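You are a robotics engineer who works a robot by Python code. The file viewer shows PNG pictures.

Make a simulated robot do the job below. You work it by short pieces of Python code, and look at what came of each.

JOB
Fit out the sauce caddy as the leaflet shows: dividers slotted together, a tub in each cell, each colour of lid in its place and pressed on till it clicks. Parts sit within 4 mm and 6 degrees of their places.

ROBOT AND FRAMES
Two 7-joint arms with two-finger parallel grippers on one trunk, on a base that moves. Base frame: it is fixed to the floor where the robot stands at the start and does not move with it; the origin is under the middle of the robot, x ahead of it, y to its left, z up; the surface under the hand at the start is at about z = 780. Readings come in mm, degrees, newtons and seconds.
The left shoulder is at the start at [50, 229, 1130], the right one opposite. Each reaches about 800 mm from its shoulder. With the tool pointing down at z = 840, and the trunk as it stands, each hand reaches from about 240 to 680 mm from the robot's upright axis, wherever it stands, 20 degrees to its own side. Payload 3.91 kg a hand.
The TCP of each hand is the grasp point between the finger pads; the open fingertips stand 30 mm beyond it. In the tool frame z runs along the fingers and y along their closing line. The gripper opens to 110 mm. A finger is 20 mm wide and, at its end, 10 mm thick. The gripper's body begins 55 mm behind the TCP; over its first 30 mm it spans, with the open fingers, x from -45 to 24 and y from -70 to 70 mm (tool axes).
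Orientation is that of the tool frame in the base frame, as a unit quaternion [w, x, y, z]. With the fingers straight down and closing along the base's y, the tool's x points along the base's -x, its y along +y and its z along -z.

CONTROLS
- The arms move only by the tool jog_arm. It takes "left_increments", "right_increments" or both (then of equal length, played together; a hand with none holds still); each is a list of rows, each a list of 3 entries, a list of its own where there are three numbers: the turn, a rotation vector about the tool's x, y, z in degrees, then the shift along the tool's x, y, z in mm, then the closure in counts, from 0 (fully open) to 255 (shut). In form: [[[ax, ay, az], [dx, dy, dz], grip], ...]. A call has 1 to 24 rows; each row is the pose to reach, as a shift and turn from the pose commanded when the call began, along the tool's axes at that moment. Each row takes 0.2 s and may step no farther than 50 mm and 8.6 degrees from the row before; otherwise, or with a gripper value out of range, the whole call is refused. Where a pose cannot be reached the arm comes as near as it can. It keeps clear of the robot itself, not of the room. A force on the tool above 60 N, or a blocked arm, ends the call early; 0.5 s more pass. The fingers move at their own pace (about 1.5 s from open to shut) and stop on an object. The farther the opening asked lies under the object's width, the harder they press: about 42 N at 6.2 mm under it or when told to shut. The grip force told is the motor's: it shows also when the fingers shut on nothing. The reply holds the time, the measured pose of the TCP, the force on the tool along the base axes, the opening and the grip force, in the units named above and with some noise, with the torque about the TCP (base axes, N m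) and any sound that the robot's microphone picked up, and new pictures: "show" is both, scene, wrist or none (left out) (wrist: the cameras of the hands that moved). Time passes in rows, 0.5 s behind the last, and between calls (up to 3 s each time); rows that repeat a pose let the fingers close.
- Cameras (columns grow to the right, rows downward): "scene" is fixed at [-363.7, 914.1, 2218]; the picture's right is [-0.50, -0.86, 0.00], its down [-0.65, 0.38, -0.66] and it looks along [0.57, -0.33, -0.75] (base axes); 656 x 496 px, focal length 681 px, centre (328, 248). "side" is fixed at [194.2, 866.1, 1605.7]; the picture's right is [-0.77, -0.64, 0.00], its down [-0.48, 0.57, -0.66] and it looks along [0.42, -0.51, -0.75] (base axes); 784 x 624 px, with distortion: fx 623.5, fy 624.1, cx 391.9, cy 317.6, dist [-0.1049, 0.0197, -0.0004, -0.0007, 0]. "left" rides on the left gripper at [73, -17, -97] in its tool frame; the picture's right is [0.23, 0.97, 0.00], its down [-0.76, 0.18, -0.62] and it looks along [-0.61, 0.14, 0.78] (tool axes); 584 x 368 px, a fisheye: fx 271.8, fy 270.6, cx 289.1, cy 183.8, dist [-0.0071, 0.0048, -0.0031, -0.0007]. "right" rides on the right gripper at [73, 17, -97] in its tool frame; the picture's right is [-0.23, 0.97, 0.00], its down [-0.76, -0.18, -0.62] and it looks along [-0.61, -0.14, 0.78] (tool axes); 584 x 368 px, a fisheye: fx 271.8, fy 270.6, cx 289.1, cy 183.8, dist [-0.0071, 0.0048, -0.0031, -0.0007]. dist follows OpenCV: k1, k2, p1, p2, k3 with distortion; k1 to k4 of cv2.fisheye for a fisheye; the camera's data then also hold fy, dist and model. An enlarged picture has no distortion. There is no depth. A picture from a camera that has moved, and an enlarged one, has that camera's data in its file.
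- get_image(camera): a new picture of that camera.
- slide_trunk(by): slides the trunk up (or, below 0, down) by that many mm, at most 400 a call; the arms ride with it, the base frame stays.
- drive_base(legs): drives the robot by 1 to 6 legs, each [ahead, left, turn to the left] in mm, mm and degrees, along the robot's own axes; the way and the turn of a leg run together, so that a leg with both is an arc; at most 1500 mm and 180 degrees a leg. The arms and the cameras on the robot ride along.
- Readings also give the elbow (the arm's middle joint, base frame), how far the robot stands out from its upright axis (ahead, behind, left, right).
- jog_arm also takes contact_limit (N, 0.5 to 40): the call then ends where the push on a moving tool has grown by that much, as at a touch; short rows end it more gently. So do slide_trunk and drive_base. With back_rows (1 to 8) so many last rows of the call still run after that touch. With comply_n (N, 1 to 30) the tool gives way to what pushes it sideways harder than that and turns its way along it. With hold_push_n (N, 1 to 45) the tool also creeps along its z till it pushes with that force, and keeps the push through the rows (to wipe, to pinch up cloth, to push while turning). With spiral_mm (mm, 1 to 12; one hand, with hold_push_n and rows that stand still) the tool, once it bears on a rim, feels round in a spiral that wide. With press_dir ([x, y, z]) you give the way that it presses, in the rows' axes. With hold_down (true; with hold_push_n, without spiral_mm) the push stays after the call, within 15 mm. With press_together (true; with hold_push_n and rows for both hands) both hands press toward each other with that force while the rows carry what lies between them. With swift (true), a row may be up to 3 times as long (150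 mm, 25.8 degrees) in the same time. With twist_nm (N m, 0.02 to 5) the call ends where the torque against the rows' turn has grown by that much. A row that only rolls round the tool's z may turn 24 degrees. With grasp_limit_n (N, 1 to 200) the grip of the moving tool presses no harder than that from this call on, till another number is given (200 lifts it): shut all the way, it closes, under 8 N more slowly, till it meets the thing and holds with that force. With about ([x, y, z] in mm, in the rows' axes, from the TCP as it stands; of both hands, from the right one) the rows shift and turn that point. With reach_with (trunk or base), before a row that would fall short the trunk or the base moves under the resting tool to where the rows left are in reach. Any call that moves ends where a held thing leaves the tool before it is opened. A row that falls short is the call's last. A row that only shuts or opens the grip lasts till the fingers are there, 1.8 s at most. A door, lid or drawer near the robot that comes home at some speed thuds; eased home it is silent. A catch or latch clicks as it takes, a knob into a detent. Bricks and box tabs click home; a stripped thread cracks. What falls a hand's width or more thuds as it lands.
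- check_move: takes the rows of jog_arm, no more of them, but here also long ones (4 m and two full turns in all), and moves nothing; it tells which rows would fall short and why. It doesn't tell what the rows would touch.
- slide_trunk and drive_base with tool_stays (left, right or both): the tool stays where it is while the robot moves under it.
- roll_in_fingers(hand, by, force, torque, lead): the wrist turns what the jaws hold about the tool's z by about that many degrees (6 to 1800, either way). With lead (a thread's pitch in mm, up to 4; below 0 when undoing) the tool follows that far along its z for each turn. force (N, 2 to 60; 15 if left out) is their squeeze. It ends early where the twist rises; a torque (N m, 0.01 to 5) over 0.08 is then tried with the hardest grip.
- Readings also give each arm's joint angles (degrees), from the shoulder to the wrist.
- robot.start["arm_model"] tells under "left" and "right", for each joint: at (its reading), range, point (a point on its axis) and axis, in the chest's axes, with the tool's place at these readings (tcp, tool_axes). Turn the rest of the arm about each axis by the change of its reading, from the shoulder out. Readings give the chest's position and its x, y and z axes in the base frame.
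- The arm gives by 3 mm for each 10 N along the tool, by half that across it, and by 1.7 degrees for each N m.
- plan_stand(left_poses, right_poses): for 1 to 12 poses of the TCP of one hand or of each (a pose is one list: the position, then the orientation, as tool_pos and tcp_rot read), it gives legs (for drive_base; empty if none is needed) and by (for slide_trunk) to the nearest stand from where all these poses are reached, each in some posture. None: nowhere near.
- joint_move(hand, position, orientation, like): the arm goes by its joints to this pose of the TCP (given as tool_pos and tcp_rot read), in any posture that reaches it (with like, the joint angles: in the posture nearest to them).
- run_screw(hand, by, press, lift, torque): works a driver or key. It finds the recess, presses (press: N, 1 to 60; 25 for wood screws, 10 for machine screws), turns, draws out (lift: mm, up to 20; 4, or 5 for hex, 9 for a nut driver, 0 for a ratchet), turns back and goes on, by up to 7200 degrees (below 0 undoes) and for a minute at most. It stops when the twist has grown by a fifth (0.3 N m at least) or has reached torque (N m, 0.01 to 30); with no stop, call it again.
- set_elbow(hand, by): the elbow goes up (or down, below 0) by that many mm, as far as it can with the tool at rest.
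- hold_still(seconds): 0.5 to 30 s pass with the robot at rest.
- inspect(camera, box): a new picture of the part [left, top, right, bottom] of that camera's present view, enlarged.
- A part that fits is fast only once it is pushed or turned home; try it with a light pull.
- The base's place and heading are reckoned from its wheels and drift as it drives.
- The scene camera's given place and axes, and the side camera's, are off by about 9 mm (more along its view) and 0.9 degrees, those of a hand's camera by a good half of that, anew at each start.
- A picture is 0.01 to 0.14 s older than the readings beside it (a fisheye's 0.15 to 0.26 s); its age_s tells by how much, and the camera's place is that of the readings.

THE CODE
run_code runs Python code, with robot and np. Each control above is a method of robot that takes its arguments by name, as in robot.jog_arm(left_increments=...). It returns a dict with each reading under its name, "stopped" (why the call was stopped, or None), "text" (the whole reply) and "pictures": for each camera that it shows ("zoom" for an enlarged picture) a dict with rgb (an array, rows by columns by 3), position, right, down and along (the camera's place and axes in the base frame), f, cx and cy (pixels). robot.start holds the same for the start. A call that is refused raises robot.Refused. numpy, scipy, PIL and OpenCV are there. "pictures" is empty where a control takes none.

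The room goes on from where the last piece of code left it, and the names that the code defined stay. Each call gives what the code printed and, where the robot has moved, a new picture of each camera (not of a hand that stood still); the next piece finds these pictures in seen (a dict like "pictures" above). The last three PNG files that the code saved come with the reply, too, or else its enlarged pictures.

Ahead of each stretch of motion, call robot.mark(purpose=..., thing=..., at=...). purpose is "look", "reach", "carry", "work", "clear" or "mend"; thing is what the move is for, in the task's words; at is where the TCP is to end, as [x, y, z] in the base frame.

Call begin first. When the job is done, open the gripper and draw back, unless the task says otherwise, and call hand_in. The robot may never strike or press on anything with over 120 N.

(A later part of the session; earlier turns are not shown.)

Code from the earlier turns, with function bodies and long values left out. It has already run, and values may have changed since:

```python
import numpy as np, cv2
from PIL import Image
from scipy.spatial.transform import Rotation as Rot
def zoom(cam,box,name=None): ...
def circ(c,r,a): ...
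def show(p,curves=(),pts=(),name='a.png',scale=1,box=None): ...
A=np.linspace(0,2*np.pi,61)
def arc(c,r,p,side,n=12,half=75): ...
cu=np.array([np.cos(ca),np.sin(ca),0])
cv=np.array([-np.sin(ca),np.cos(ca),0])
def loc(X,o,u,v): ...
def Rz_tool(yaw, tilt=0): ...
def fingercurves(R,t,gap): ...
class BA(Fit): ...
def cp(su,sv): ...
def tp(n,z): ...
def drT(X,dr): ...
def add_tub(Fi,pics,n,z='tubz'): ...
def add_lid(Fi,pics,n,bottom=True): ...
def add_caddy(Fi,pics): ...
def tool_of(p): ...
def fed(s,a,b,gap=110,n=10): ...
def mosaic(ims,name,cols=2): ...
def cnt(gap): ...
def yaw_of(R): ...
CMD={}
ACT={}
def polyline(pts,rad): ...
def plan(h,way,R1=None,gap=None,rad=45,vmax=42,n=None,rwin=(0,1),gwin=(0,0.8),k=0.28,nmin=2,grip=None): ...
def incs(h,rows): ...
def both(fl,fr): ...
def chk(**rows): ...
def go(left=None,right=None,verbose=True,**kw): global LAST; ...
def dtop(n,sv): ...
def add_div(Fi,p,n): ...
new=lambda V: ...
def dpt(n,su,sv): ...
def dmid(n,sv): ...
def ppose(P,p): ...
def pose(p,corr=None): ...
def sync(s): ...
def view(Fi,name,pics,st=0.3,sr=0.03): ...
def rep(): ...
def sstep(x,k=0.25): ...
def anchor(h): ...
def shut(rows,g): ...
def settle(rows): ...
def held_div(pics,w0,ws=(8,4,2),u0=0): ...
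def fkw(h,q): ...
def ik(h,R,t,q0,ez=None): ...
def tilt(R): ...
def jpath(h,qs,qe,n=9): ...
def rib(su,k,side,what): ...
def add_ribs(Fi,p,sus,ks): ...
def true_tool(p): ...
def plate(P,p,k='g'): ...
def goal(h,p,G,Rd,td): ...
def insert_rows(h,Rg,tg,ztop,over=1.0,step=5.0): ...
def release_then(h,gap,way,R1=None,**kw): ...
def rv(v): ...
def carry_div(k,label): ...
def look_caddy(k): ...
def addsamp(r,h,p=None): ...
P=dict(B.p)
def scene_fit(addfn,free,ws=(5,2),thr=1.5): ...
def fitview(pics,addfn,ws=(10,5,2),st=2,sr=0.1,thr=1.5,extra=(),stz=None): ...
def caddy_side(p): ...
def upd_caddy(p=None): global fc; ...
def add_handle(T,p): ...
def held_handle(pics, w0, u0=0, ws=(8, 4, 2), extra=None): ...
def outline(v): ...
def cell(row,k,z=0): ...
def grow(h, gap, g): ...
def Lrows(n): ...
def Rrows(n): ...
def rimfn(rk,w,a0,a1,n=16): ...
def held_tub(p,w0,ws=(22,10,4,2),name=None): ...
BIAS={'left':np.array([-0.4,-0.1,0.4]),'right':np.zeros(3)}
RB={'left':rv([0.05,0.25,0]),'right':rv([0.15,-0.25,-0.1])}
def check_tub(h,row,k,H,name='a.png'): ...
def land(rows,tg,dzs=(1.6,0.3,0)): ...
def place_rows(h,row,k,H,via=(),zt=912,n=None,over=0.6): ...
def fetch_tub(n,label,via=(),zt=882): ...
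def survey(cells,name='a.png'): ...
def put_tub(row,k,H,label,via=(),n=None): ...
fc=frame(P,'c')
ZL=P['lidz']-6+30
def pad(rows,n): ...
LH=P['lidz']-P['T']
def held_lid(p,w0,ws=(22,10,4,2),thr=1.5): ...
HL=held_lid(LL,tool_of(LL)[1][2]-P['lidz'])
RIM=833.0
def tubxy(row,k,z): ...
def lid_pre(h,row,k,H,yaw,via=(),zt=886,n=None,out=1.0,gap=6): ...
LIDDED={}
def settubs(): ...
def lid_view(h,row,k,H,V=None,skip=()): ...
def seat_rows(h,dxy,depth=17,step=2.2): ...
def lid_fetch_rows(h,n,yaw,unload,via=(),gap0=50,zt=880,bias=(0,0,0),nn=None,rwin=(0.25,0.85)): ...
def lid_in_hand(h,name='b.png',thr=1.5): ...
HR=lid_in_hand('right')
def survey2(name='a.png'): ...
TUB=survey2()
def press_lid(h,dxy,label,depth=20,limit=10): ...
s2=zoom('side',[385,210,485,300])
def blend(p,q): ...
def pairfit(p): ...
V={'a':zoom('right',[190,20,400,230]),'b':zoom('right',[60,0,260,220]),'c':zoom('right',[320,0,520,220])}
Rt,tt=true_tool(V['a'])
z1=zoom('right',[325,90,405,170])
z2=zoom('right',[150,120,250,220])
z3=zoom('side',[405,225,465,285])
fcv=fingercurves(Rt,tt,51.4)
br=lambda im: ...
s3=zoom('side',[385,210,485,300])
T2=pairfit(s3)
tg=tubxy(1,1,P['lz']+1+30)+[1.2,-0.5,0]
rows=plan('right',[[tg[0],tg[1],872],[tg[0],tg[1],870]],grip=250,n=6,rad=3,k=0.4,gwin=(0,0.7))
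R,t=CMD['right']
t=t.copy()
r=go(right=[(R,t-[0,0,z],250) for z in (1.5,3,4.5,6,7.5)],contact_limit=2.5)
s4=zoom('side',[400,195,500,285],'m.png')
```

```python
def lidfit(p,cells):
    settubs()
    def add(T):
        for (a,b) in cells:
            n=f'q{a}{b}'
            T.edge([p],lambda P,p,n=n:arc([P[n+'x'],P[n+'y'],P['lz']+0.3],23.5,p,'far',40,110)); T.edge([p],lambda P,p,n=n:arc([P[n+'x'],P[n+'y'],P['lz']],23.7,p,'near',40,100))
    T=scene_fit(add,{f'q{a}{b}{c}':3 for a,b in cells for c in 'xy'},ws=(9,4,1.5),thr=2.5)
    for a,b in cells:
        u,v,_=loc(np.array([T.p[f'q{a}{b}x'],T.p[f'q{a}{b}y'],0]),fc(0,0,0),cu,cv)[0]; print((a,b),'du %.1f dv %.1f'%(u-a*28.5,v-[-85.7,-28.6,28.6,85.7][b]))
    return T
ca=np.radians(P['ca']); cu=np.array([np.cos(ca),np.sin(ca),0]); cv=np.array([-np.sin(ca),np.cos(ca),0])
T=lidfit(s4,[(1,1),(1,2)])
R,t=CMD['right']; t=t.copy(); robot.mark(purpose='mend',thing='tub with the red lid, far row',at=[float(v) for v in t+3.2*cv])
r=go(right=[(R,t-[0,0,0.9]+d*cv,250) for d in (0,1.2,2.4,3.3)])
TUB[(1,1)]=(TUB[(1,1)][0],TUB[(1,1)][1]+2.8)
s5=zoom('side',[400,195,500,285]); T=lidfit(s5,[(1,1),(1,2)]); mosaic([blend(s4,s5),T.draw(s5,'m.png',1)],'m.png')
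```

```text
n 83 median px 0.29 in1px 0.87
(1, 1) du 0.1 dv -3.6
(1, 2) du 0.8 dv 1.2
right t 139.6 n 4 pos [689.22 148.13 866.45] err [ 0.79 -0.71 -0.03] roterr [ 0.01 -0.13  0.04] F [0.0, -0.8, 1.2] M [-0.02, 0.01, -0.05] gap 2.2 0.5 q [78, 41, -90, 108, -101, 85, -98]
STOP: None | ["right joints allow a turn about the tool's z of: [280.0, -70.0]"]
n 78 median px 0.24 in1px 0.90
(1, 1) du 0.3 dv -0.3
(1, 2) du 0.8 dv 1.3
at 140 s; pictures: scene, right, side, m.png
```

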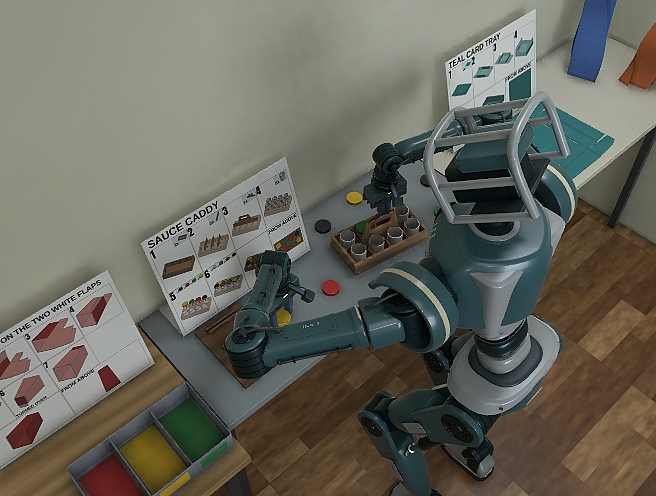

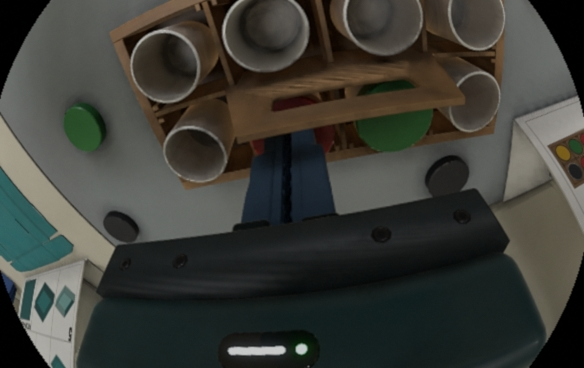

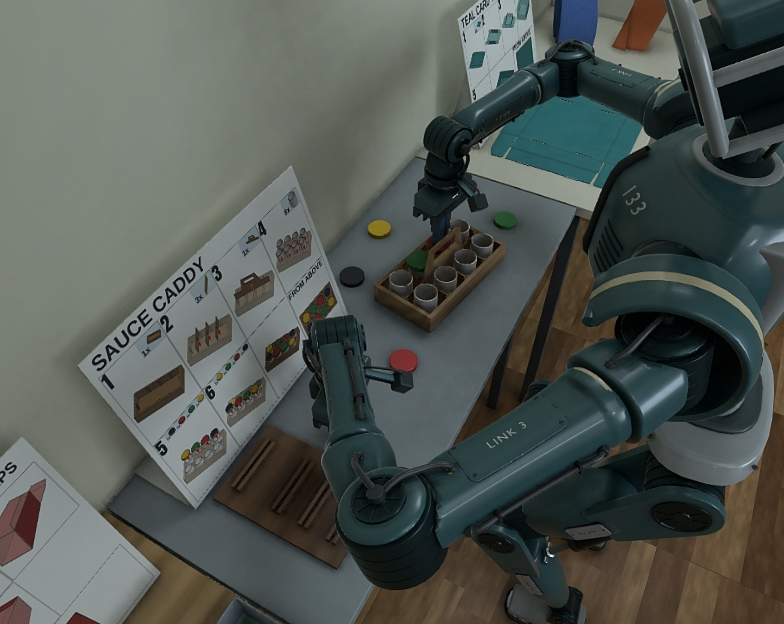

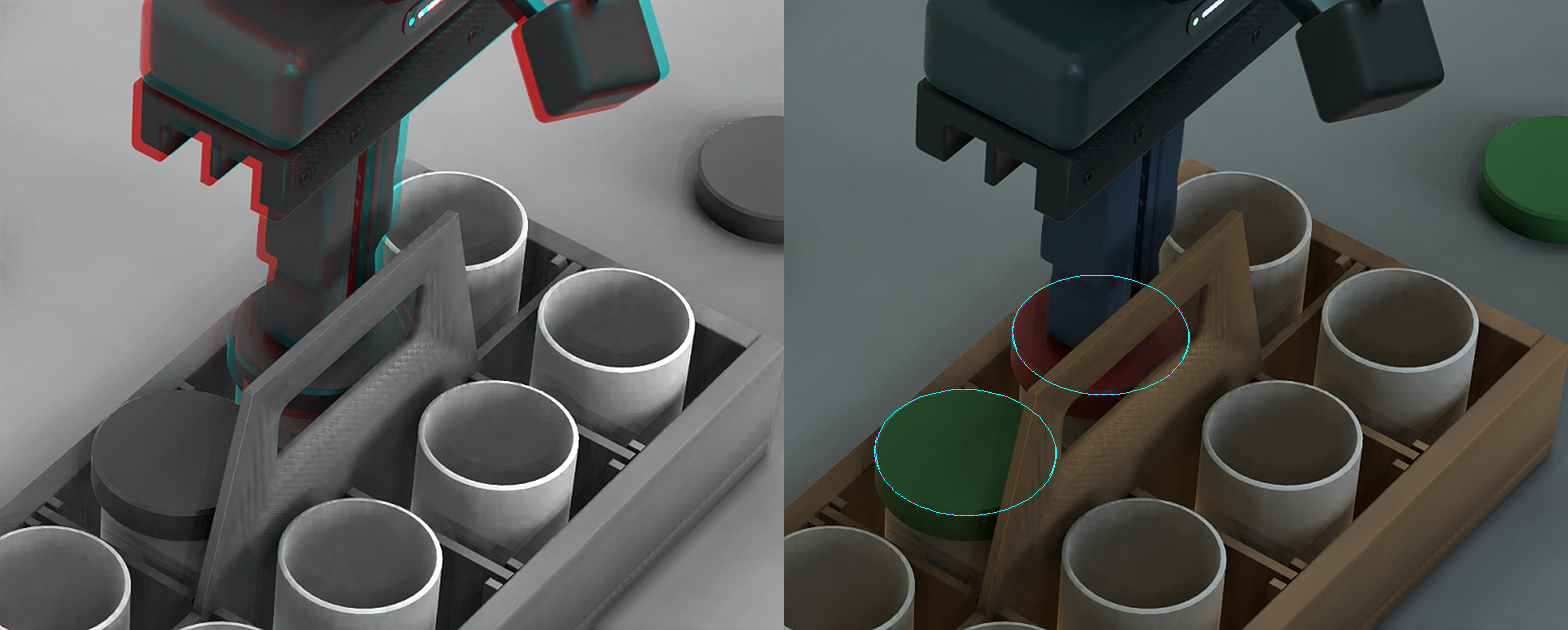

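```python
TUB[(1,1)]=(28.5+0.2,-28.6-0.3)
BIAS['left']=np.array([-0.5,0.0,0.4])
rowsL,tgL=lid_pre('left',1,3,HL,45,n=14,out=0.0,gap=5.5)
t=CMD['right'][1].copy(); R0=CMD['right'][0]; tgR=np.array([P['k2x']+0.3,P['k2y'],ZL+0.3])
rowsR=plan('right',[[t[0],t[1],884],[t[0]+25,t[1]-25,884],[tgR[0],tgR[1],868],tgR],RB['right']@Rz_tool(P['ca']-45),gap=60,gwin=(0.25,0.7),rwin=(0.3,0.85),rad=[8,25,35],n=len(rowsL)-1,k=0.3)
rowsR=shut(rowsR,255); rowsL=rowsL
print(len(rowsL),len(rowsR))
for a,b in zip(rowsL,rowsR): print(np.round(a[1]).astype(int).tolist(),round(yaw_of(a[0])),np.round(b[1]).astype(int).tolist(),round(yaw_of(b[0])),b[2],int(np.linalg.norm(a[1]-b[1])))
r=chk(left=rowsL,right=rowsR); assert 'every row' in r['text']
robot.mark(purpose='carry',thing='yellow lid, far row (left hand); black lid taken by the right hand',at=[float(v) for v in tgL-[0,0,12]])
r=go(left=rowsL,right=rowsR,grasp_limit_n=200)
HR=lid_in_hand('right',thr=1.0)
VA,d,lidc=lid_view('left',1,3,HL)
```

```text
15 15
[570, 531, 814] 21 [688, 149, 868] 1 250 403
[570, 531, 822] 21 [688, 149, 877] 1 250 403
[570, 531, 842] 21 [700, 137, 884] 1 250 416
[574, 523, 872] 22 [717, 113, 883] 1 239 433
[587, 492, 886] 25 [728, 84, 881] 0 218 431
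[602, 456, 886] 29 [738, 54, 879] -7 197 424
[618, 421, 886] 32 [749, 24, 876] -14 176 417
[633, 385, 886] 36 [760, -6, 874] -21 154 410
[649, 349, 886] 39 [770, -35, 872] -28 133 403
[664, 315, 886] 43 [781, -65, 866] -36 116 397
[676, 286, 886] 46 [786, -80, 843] -42 116 384
[684, 269, 879] 46 [786, -81, 823] -44 116 368
[685, 266, 871] 46 [786, -81, 814] -44 116 365
[685, 266, 870] 46 [786, -81, 812] -44 116 365
[685, 266, 870] 46 [786, -81, 812] -44 255 365
every row is in reach
left t 143.6 n 15 pos [683.9  267.33 870.34] err [-0.96  1.38  0.58] roterr [-0.4  -0.15 -0.04] F [0.3, 0.3, 0.7] M [-0.03, 0.02, 0.03] gap 46.2 41.5 q [80, 8, -92, 83, 81, -86, 106]
right t 143.6 n 15 pos [787.06 -80.44 811.59] err [ 0.69  0.35 -0.82] roterr [-0.09  0.03  0.06] F [-0.3, -0.8, -0.7] M [0.01, 0.0, -0.01] gap 46.1 41.9 q [70, 65, -87, 90, -99, 74, -95]
STOP: None | ["left joints allow a turn about the tool's z of: [270.0, -70.0]", "right joints allow a turn about the tool's z of: [260.0, -70.0]"]
n 37 median px 0.15 in1px 0.92
{'gu': (0.04, 0.08), 'gv': (-0.08, 0.06), 'gw': (24.63, 0.21), 'gr': (0.12, 0.26), 'gp': (0.24, 0.32)}
n 142 median px 0.26 in1px 0.93
view [-0.25 -1.   -1.35  0.02 -0.06 -0.07] sd [0.18 0.13 0.08]
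lid bottom - rim [-0.58  0.19  4.4 ] | true-cmd [-1.05  0.37 -0.71] | read-cmd [-0.96  1.38  0.58] tilt [-0.32  0.04  0.  ]
at 144 s; pictures: scene, right, left, side, b.png, a.png
```

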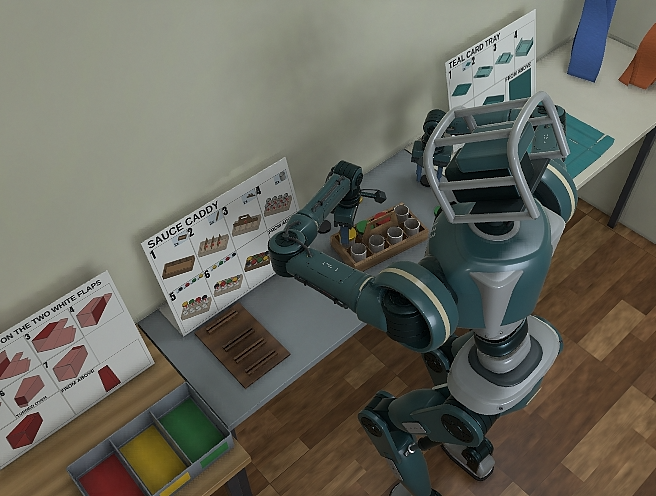

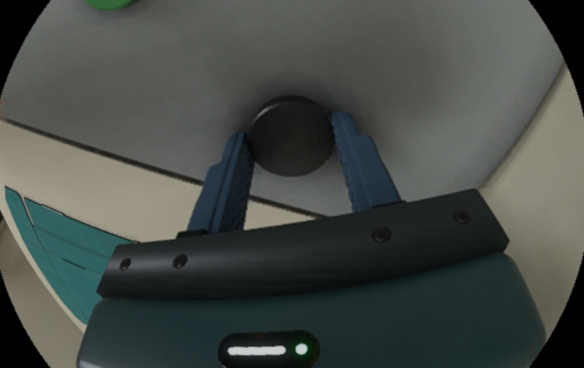

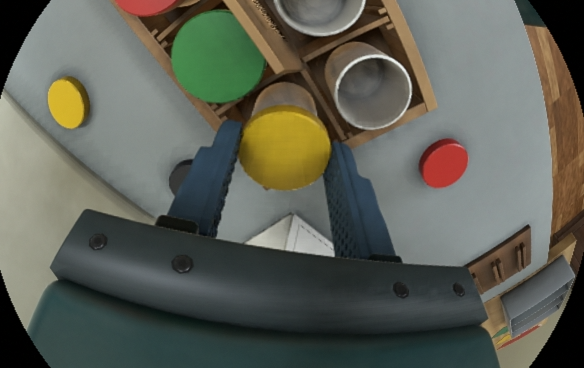

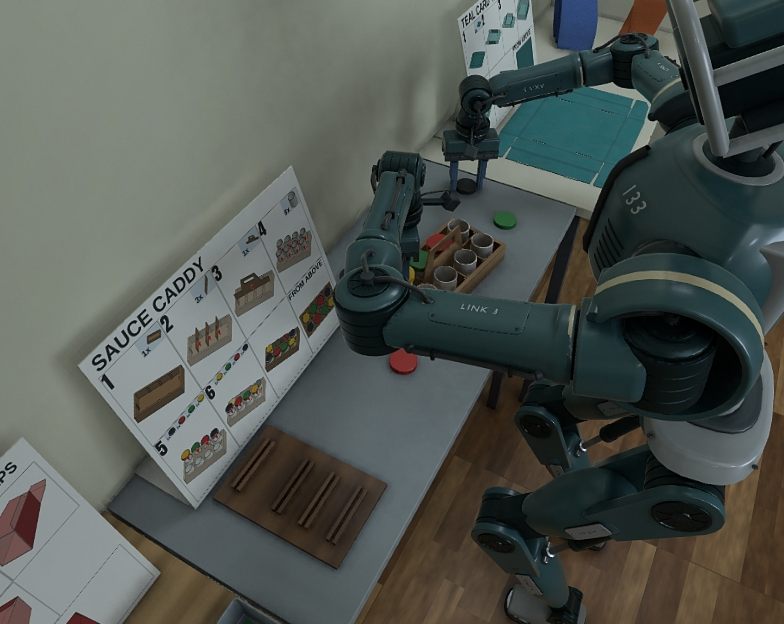

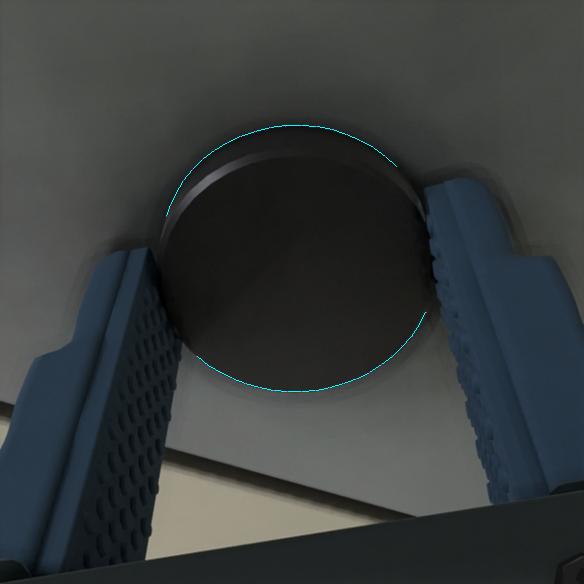

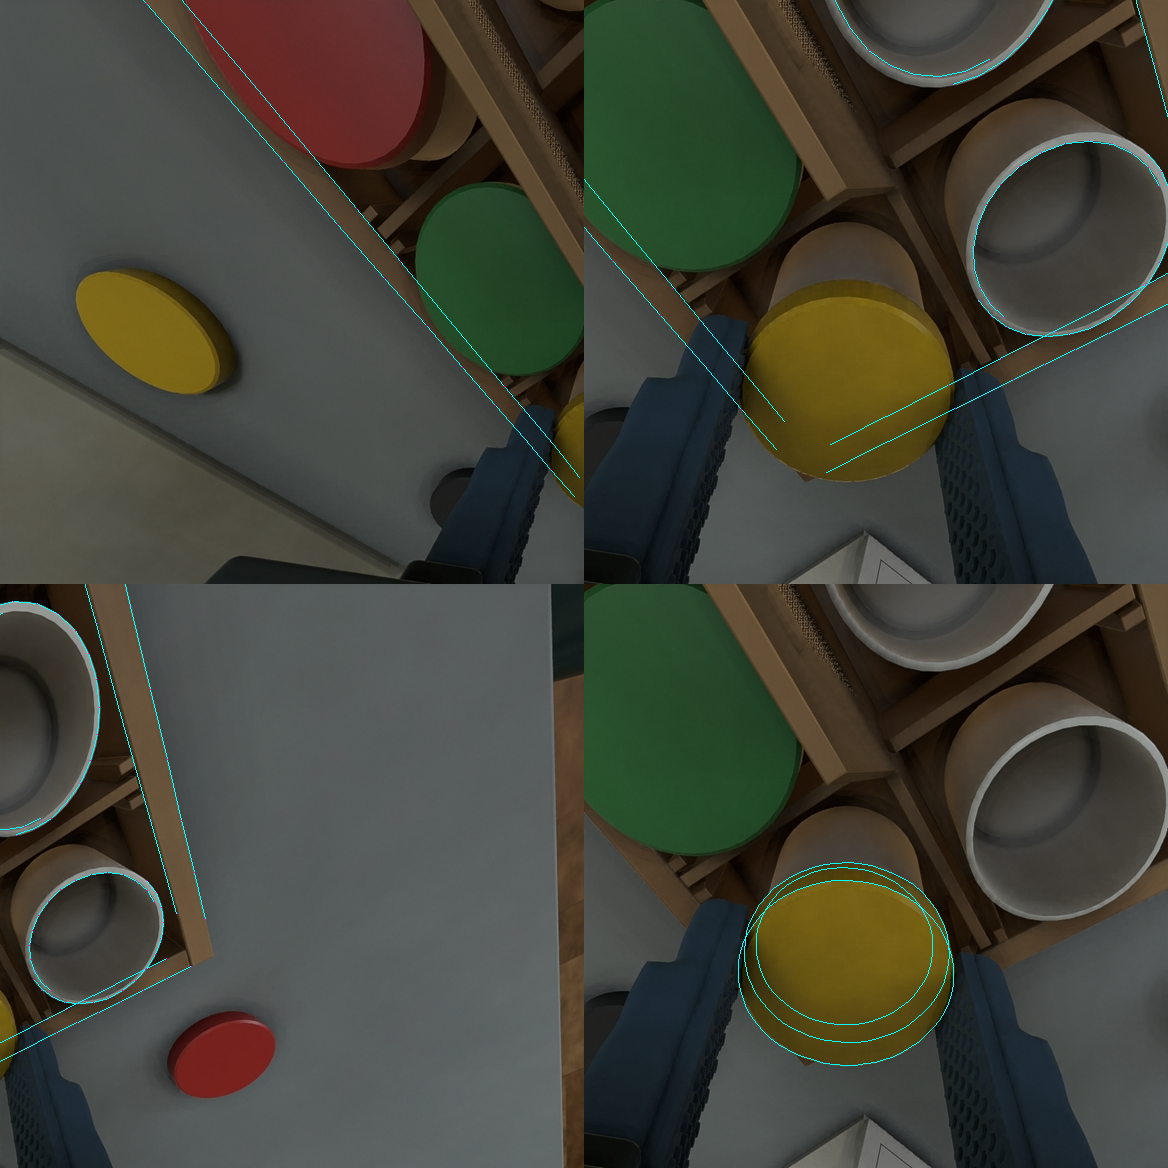

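```python
r=press_lid('left',(0.55,-0.2),'press the yellow lid on, far row',depth=19)
snapped='heard: snap' in r['text']
VA,d,lidc=lid_view('left',1,3,HL); a0=zoom('left',[225,55,345,175])
if snapped and d[2]<-5.5:
    LIDDED[(1,3)]='yellow'
    R,t=CMD['left']; t=t.copy(); here=tubxy(1,3,0)+np.r_[d[:2],0]; sh=fc(28.5,85.7+0.3,0)-here; print('shift to the middle',sh)
    robot.mark(purpose='work',thing='light pull on the yellow lid',at=[float(v) for v in t+sh+[0,0,4]])
    r=go(left=[(R,t+[0,0,2]+sh*0.3,255),(R,t+[0,0,4]+sh*0.8,255),(R,t+[0,0,4]+sh,255)])
    a1=zoom('left',[225,55,345,175]); mosaic([Image.fromarray(a0['rgb']),Image.fromarray(a1['rgb']),blend(a0,a1)],'m.png',3)
```

```text
left t 146.0 n 9 pos [686.07 267.9  860.77] err [0.66 2.14 8.8 ] roterr [-0.22 -0.78  0.04] F [0.2, -0.7, 2.1] M [0.05, -0.07, 0.05] gap 46.0 40.3 q [79, 8, -92, 82, 80, -85, 106]
STOP: stopped in row 9 (left hand): the force on the tool changed by as much as was asked; the commanded pose now lies on the row's line, as far along as the tool got | ["left joints allow a turn about the tool's z of: [270.0, -70.0]", 'heard: snap', "stopped in row 9 (left hand): the force on the tool changed by as much as was asked; the commanded pose now lies on the row's line, as far along as the tool got"]
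n 124 median px 0.22 in1px 0.94
view [ 0.01 -0.94 -1.7   0.06  0.02 -0.12] sd [0.15 0.12 0.08]
lid bottom - rim [ 2.08  0.95 -5.55] | true-cmd [ 0.76  1.21 -0.85] | read-cmd [0.66 2.14 0.8 ] tilt [-0.11 -0.51 -0.  ]
shift to the middle [-1.39 -2.44  0.  ]
left t 146.7 n 3 pos [683.67 266.19 863.8 ] err [-0.35  2.88 -0.17] roterr [ 0.05 -0.24  0.11] F [-0.2, 0.2, 0.3] M [0.04, 0.0, -0.02] gap 46.0 41.0 q [80, 8, -92, 82, 80, -86, 106]
STOP: None | ["left joints allow a turn about the tool's z of: [270.0, -70.0]"]
at 147 s; pictures: scene, left, side, a.png, m.png
```

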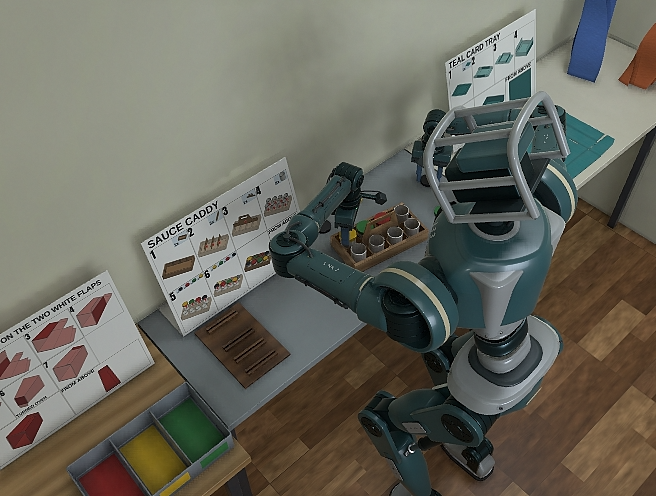

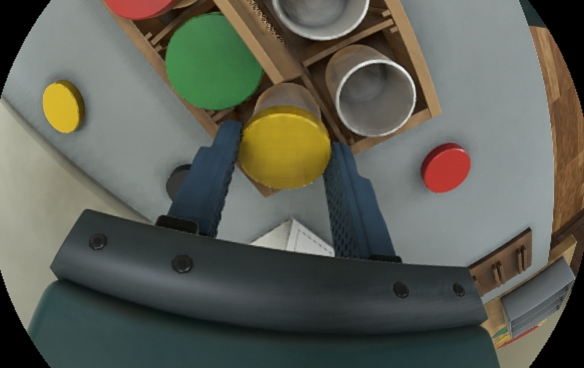

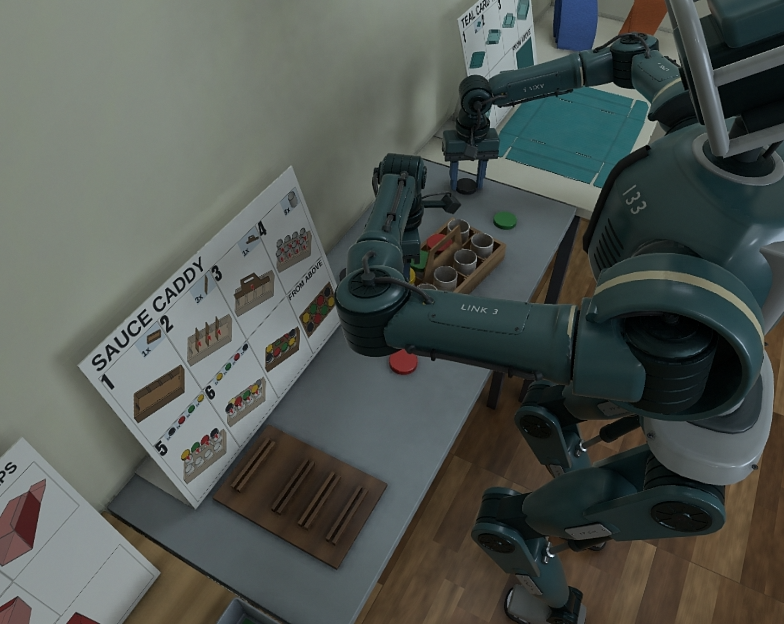

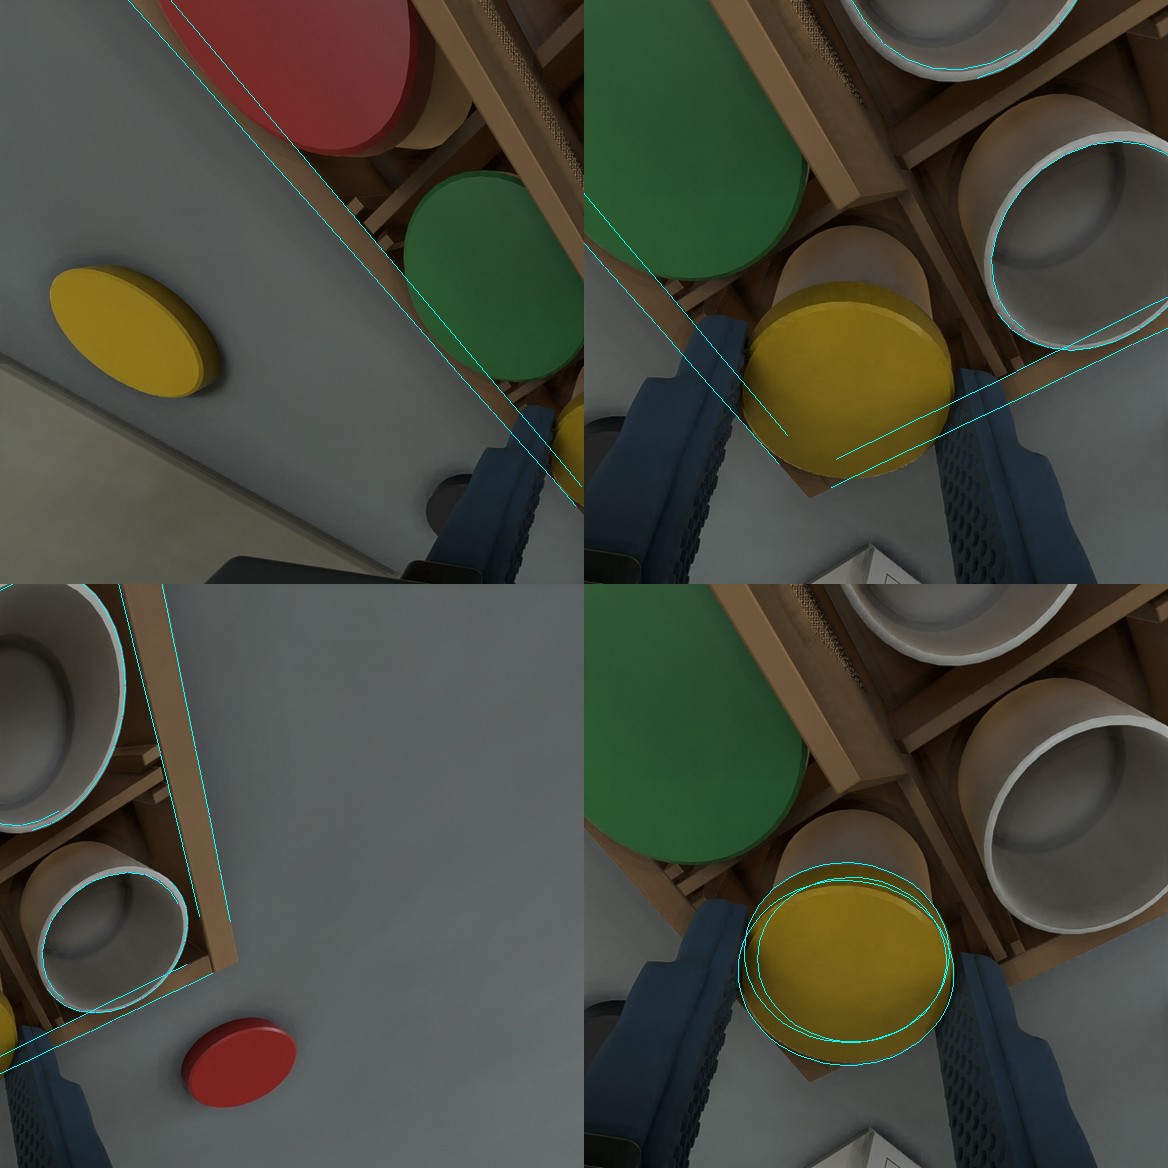

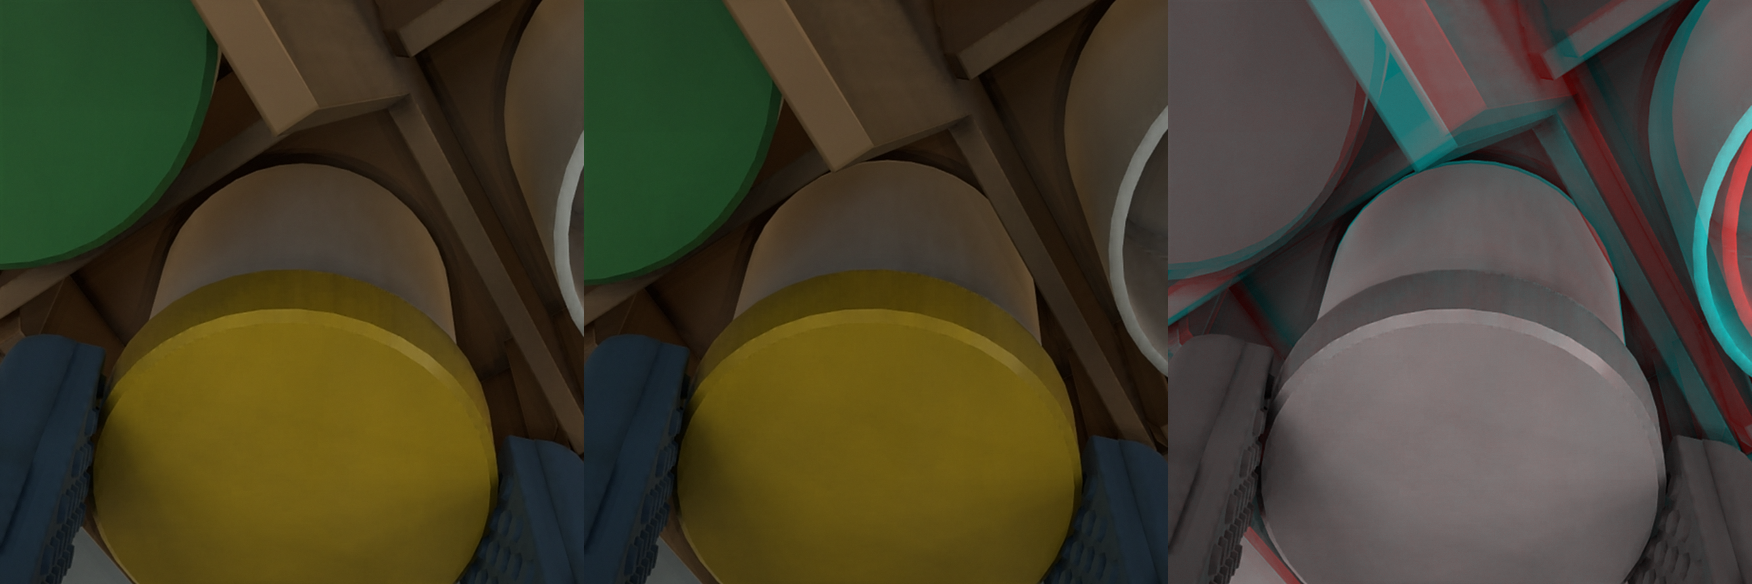

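```python
def lid_full(p,H0,tub=True):
    Hf=BA()
    for n,s in (('gu',2),('gv',0.5),('gw',1.5),('gr',1),('gp',6),('gq',0)): Hf.par(n,H0.p[n],s)
    Hf.edge([p],rimfn(23.66,0,118,242,20)); Hf.edge([p],rimfn(23.7,LH,-58,58,20))
    Hf.run((10,4),thr=1.5)
    Hf.edge([p],rimfn(23.7,0,-60,60,20)); Hf.edge([p],rimfn(22.7,-1,-60,60,20))
    return Hf
b1=zoom('left',[210,55,365,210])
Hf=BA()
for n,s in (('gu',2),('gv',0.5),('gw',1.5),('gr',1),('gp',8),('gq',0)): Hf.par(n,HL.p[n],s)
Hf.edge([b1],rimfn(23.66,0,118,242,20)); Hf.edge([b1],rimfn(23.7,LH,-58,58,20))
best=[]
for gp in (-8,-4,0,4,8):
    Hf.p.update({k:HL.p[k] for k in('gu','gv','gw','gr')}); Hf.p['gp']=gp; Hf.run((14,5,2),quiet=True); print(gp,Hf.stat(b1),{k:round(Hf.p[k],2) for k in Hf.p})
pl=plate(Hf.p,b1); ring=lambda r,w:np.array([pl(r*np.cos(x),r*np.sin(x),w) for x in A])
show(b1,[ring(23.7,0),ring(22.7,-1),ring(23.7,LH),ring(21,LH-7+46),ring(20,LH-7+48)],name='m.png',scale=2)
```

```text
-8 (40, 0.24, 0.97) {'gu': 0.03, 'gv': 0.0, 'gw': 22.39, 'gr': 0.11, 'gp': 4.16, 'gq': 0.0}
-4 (40, 0.24, 0.97) {'gu': 0.03, 'gv': 0.01, 'gw': 22.39, 'gr': 0.11, 'gp': 4.16, 'gq': 0.0}
0 (40, 0.24, 0.97) {'gu': 0.03, 'gv': 0.01, 'gw': 22.39, 'gr': 0.12, 'gp': 4.15, 'gq': 0.0}
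4 (40, 0.24, 0.97) {'gu': 0.03, 'gv': 0.01, 'gw': 22.39, 'gr': 0.11, 'gp': 4.16, 'gq': 0.0}
8 (40, 0.24, 0.97) {'gu': 0.03, 'gv': 0.01, 'gw': 22.39, 'gr': 0.11, 'gp': 4.16, 'gq': 0.0}
at 147 s; pictures: m.png
```

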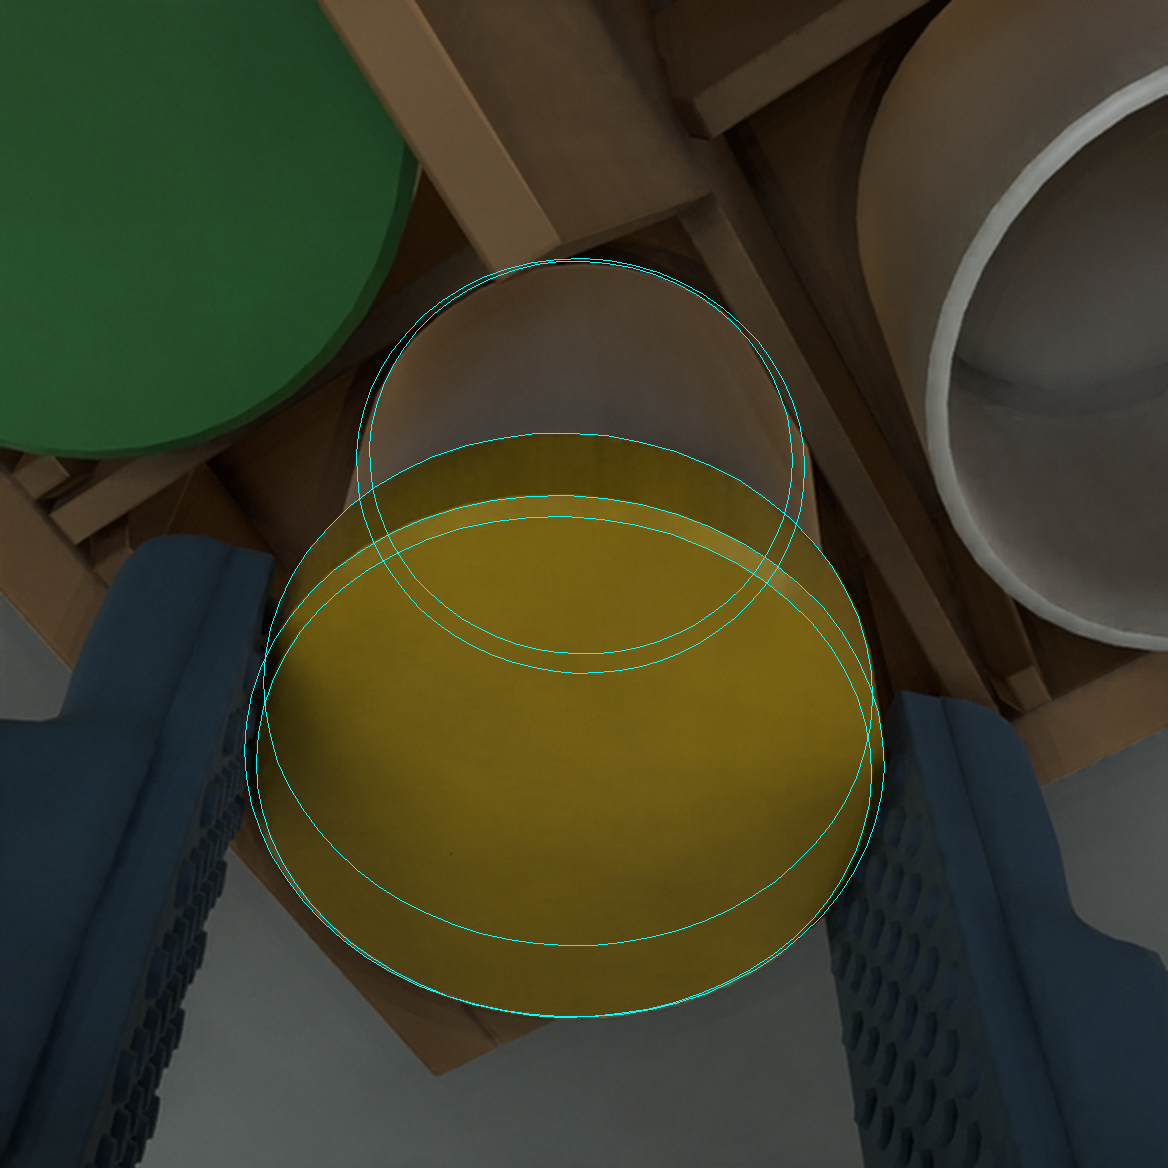

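```python
VA,d,lidc=lid_view('left',1,3,Hf); b1['view']=VA['a']['view']
Rt,tt=true_tool(b1); o=plate(Hf.p,b1)(0,0,0); ob=plate(Hf.p,b1)(0,0,50); print('lid',loc(o,fc(0,0,0),cu,cv),'foot',loc(ob,fc(0,0,0),cu,cv))
Rg,tg=goal('left',b1,Hf.p,Rz_tool(yaw_of(Rt)),fc(28.5,85.7+0.2,P['lz']))
print(CMD['left'][1],tg)
```

```text
n 141 median px 0.22 in1px 0.90
view [-0.88 -0.82 -1.38  0.04 -0.04 -0.15] sd [0.16 0.12 0.07]
lid bottom - rim [-1.69 -0.91 -1.96] | true-cmd [-1.01  2.02 -1.48] | read-cmd [-0.35  2.88 -0.17] tilt [ 0.13 -0.02  0.  ]
lid [[ 26.58  87.09 840.1 ]] foot [[ 24.11  84.57 790.22]]
correction [ 0.86 -2.3  -5.08] [ 2.94 -2.78 -0.  ]
[684.02 263.31 863.97] [684.88 261.01 858.89]
at 147 s; pictures: a.png
```

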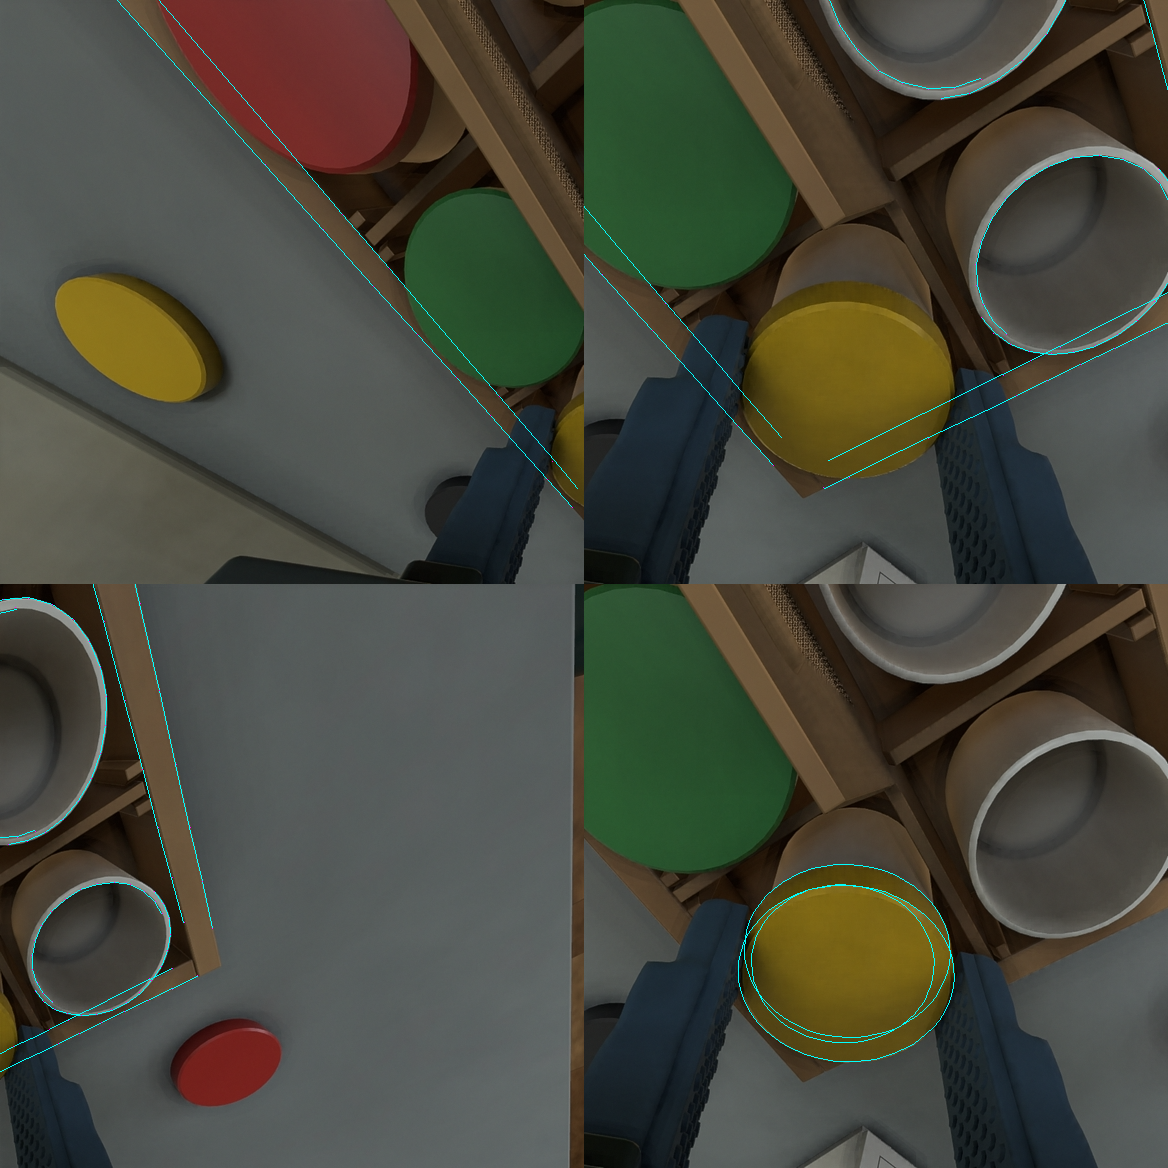

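```python
import inspect as _insp
R0,t0=CMD['left']; rvv=Rot.from_matrix(Rg@R0.T).as_rotvec()
rows=[]
for fr,fz in ((0.35,0.0),(0.75,0.15),(1,0.5),(1,0.85),(1,1)):
    rows.append((Rot.from_rotvec(rvv*fr).as_matrix()@R0,np.r_[t0[:2]+(tg-t0)[:2]*fr,t0[2]+(tg-t0)[2]*fz],255))
robot.mark(purpose='mend',thing='tub with the yellow lid, upright in its far left cell',at=[float(v) for v in tg])
r=go(left=rows,contact_limit=6)
V=None
Hf2=lid_in_hand('left')
V,d,lidc=lid_view('left',1,3,Hf2)
a=V['a']; pl=plate(Hf2.p,a); o=pl(0,0,0); ax=pl(0,0,1)-o
print('lid centre uv',loc(o,fc(0,0,0),cu,cv)[0],'z',o[2],'axis',ax, 'tilt',np.degrees(np.arccos(-ax[2])))
```

```text
left t 148.0 n 5 pos [684.73 262.66 860.75] err [-0.15  1.64  1.86] roterr [-0.2  -0.15  0.1 ] F [-0.5, 0.3, -0.4] M [-0.01, 0.0, 0.01] gap 46.0 41.0 q [80, 7, -93, 83, 77, -86, 109]
STOP: None | ["left joints allow a turn about the tool's z of: [280.0, -80.0]"]
n 11 median px 0.04 in1px 0.91
{'gu': (-3.36, 0.24), 'gv': (1.1, 0.11), 'gw': (72.44, 0.88), 'gr': (-0.01, 0.3), 'gp': (0.0, 0.4)}
n 131 median px 0.26 in1px 0.93
view [-0.93 -0.2  -2.09  0.05 -0.06 -0.06] sd [0.14 0.11 0.08]
lid bottom - rim [  5.12   3.88 -55.34] | true-cmd [-0.93  1.47 -0.13] | read-cmd [-0.15  1.64  1.86] tilt [ 2.84 -2.74 -0.  ]
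lid centre uv [ 32.59  90.85 786.72] z 786.7194032692355 axis [ 0.05  0.05 -1.  ] tilt 3.94227052773606
at 148 s; pictures: scene, left, side, b.png, a.png
```

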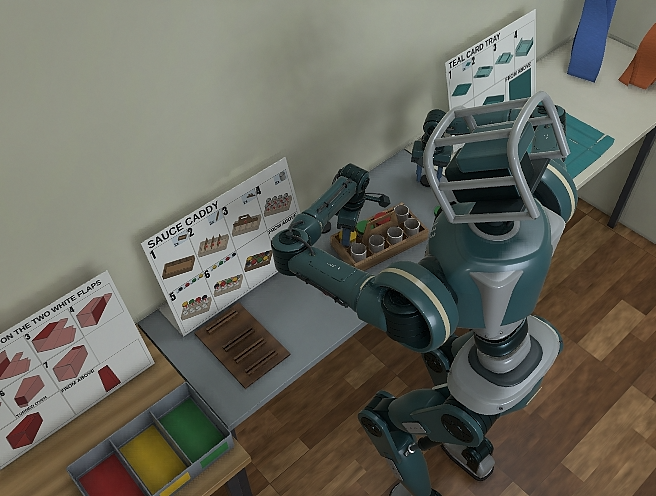

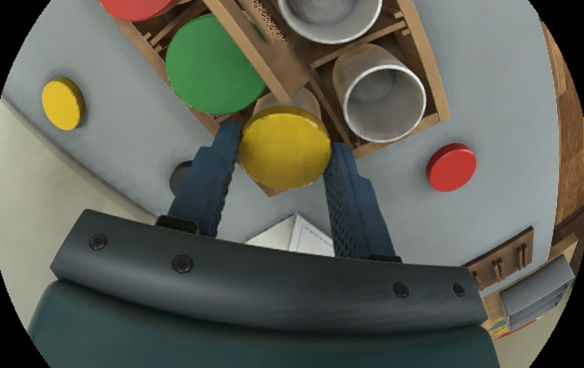

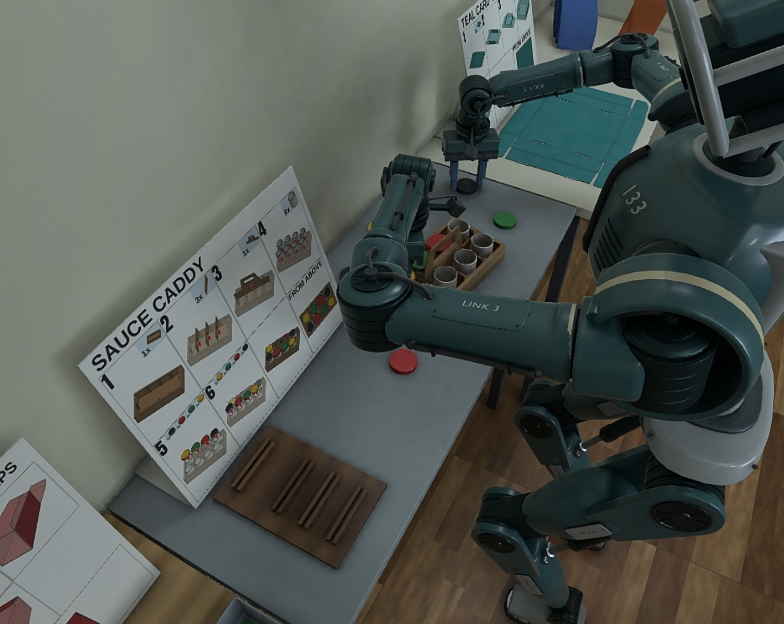

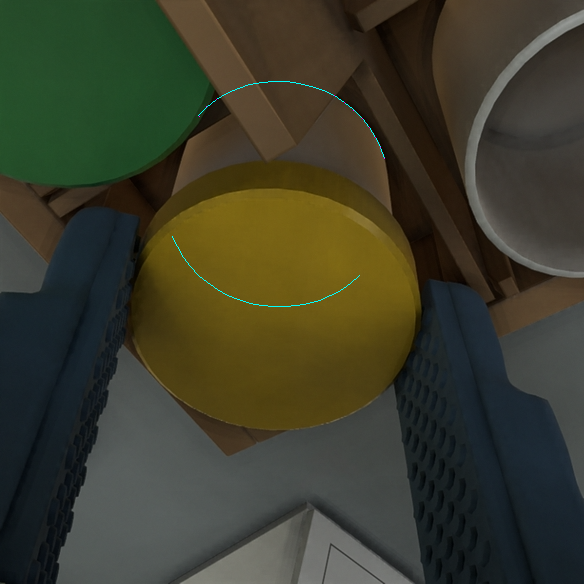

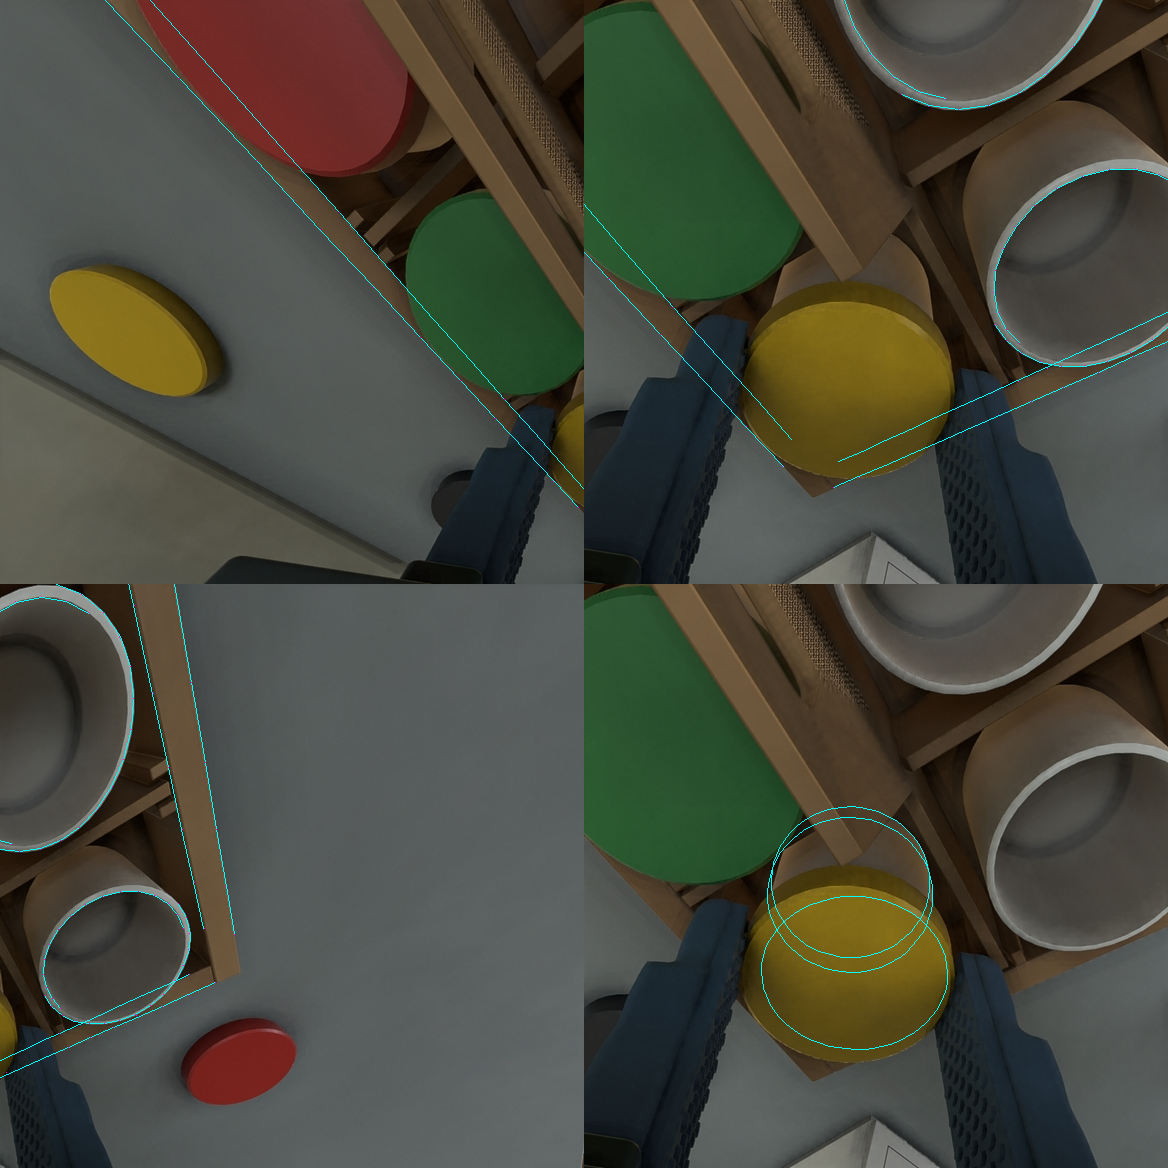

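```python
a2=zoom('left',[205,70,375,230])
H2=BA()
for n,v,s in (('gu',Hf.p['gu'],3),('gv',0,1),('gw',Hf.p['gw'],1.5),('gr',0.1,0.3),('gp',Hf.p['gp'],3),('gq',0,0)): H2.par(n,v,s)
H2.edge([a2],rimfn(23.66,0,118,242,20)); H2.edge([a2],rimfn(23.7,LH,-58,58,20)); H2.run((8,4,2),thr=1.5); H2.rep(['gu','gv','gw','gr','gp']); H2.draw(a2,'b.png',1)
V,d,lidc=lid_view('left',1,3,Hf)
a=V['a']; pl=plate(Hf.p,a); o=pl(0,0,0); ax=pl(0,0,1)-o
print('lid centre uv',loc(o,fc(0,0,0),cu,cv)[0],'z',o[2],'axis',ax, 'tilt',np.degrees(np.arccos(-ax[2])))
```

```text
n 37 median px 0.24 in1px 0.97
{'gu': (0.02, 0.11), 'gv': (-0.01, 0.06), 'gw': (22.39, 0.27), 'gr': (0.25, 0.23), 'gp': (4.3, 0.4)}
n 131 median px 0.27 in1px 0.93
view [-0.94 -0.2  -2.09  0.05 -0.06 -0.06] sd [0.14 0.11 0.08]
lid bottom - rim [ 0.74 -2.28 -5.66] | true-cmd [-0.93  1.47 -0.13] | read-cmd [-0.15  1.64  1.86] tilt [ 2.84 -2.74 -0.  ]
lid centre uv [ 28.54  85.25 836.42] z 836.419547833165 axis [-0. -0. -1.] tilt 0.24557972384125362
at 148 s; pictures: b.png, a.png
```

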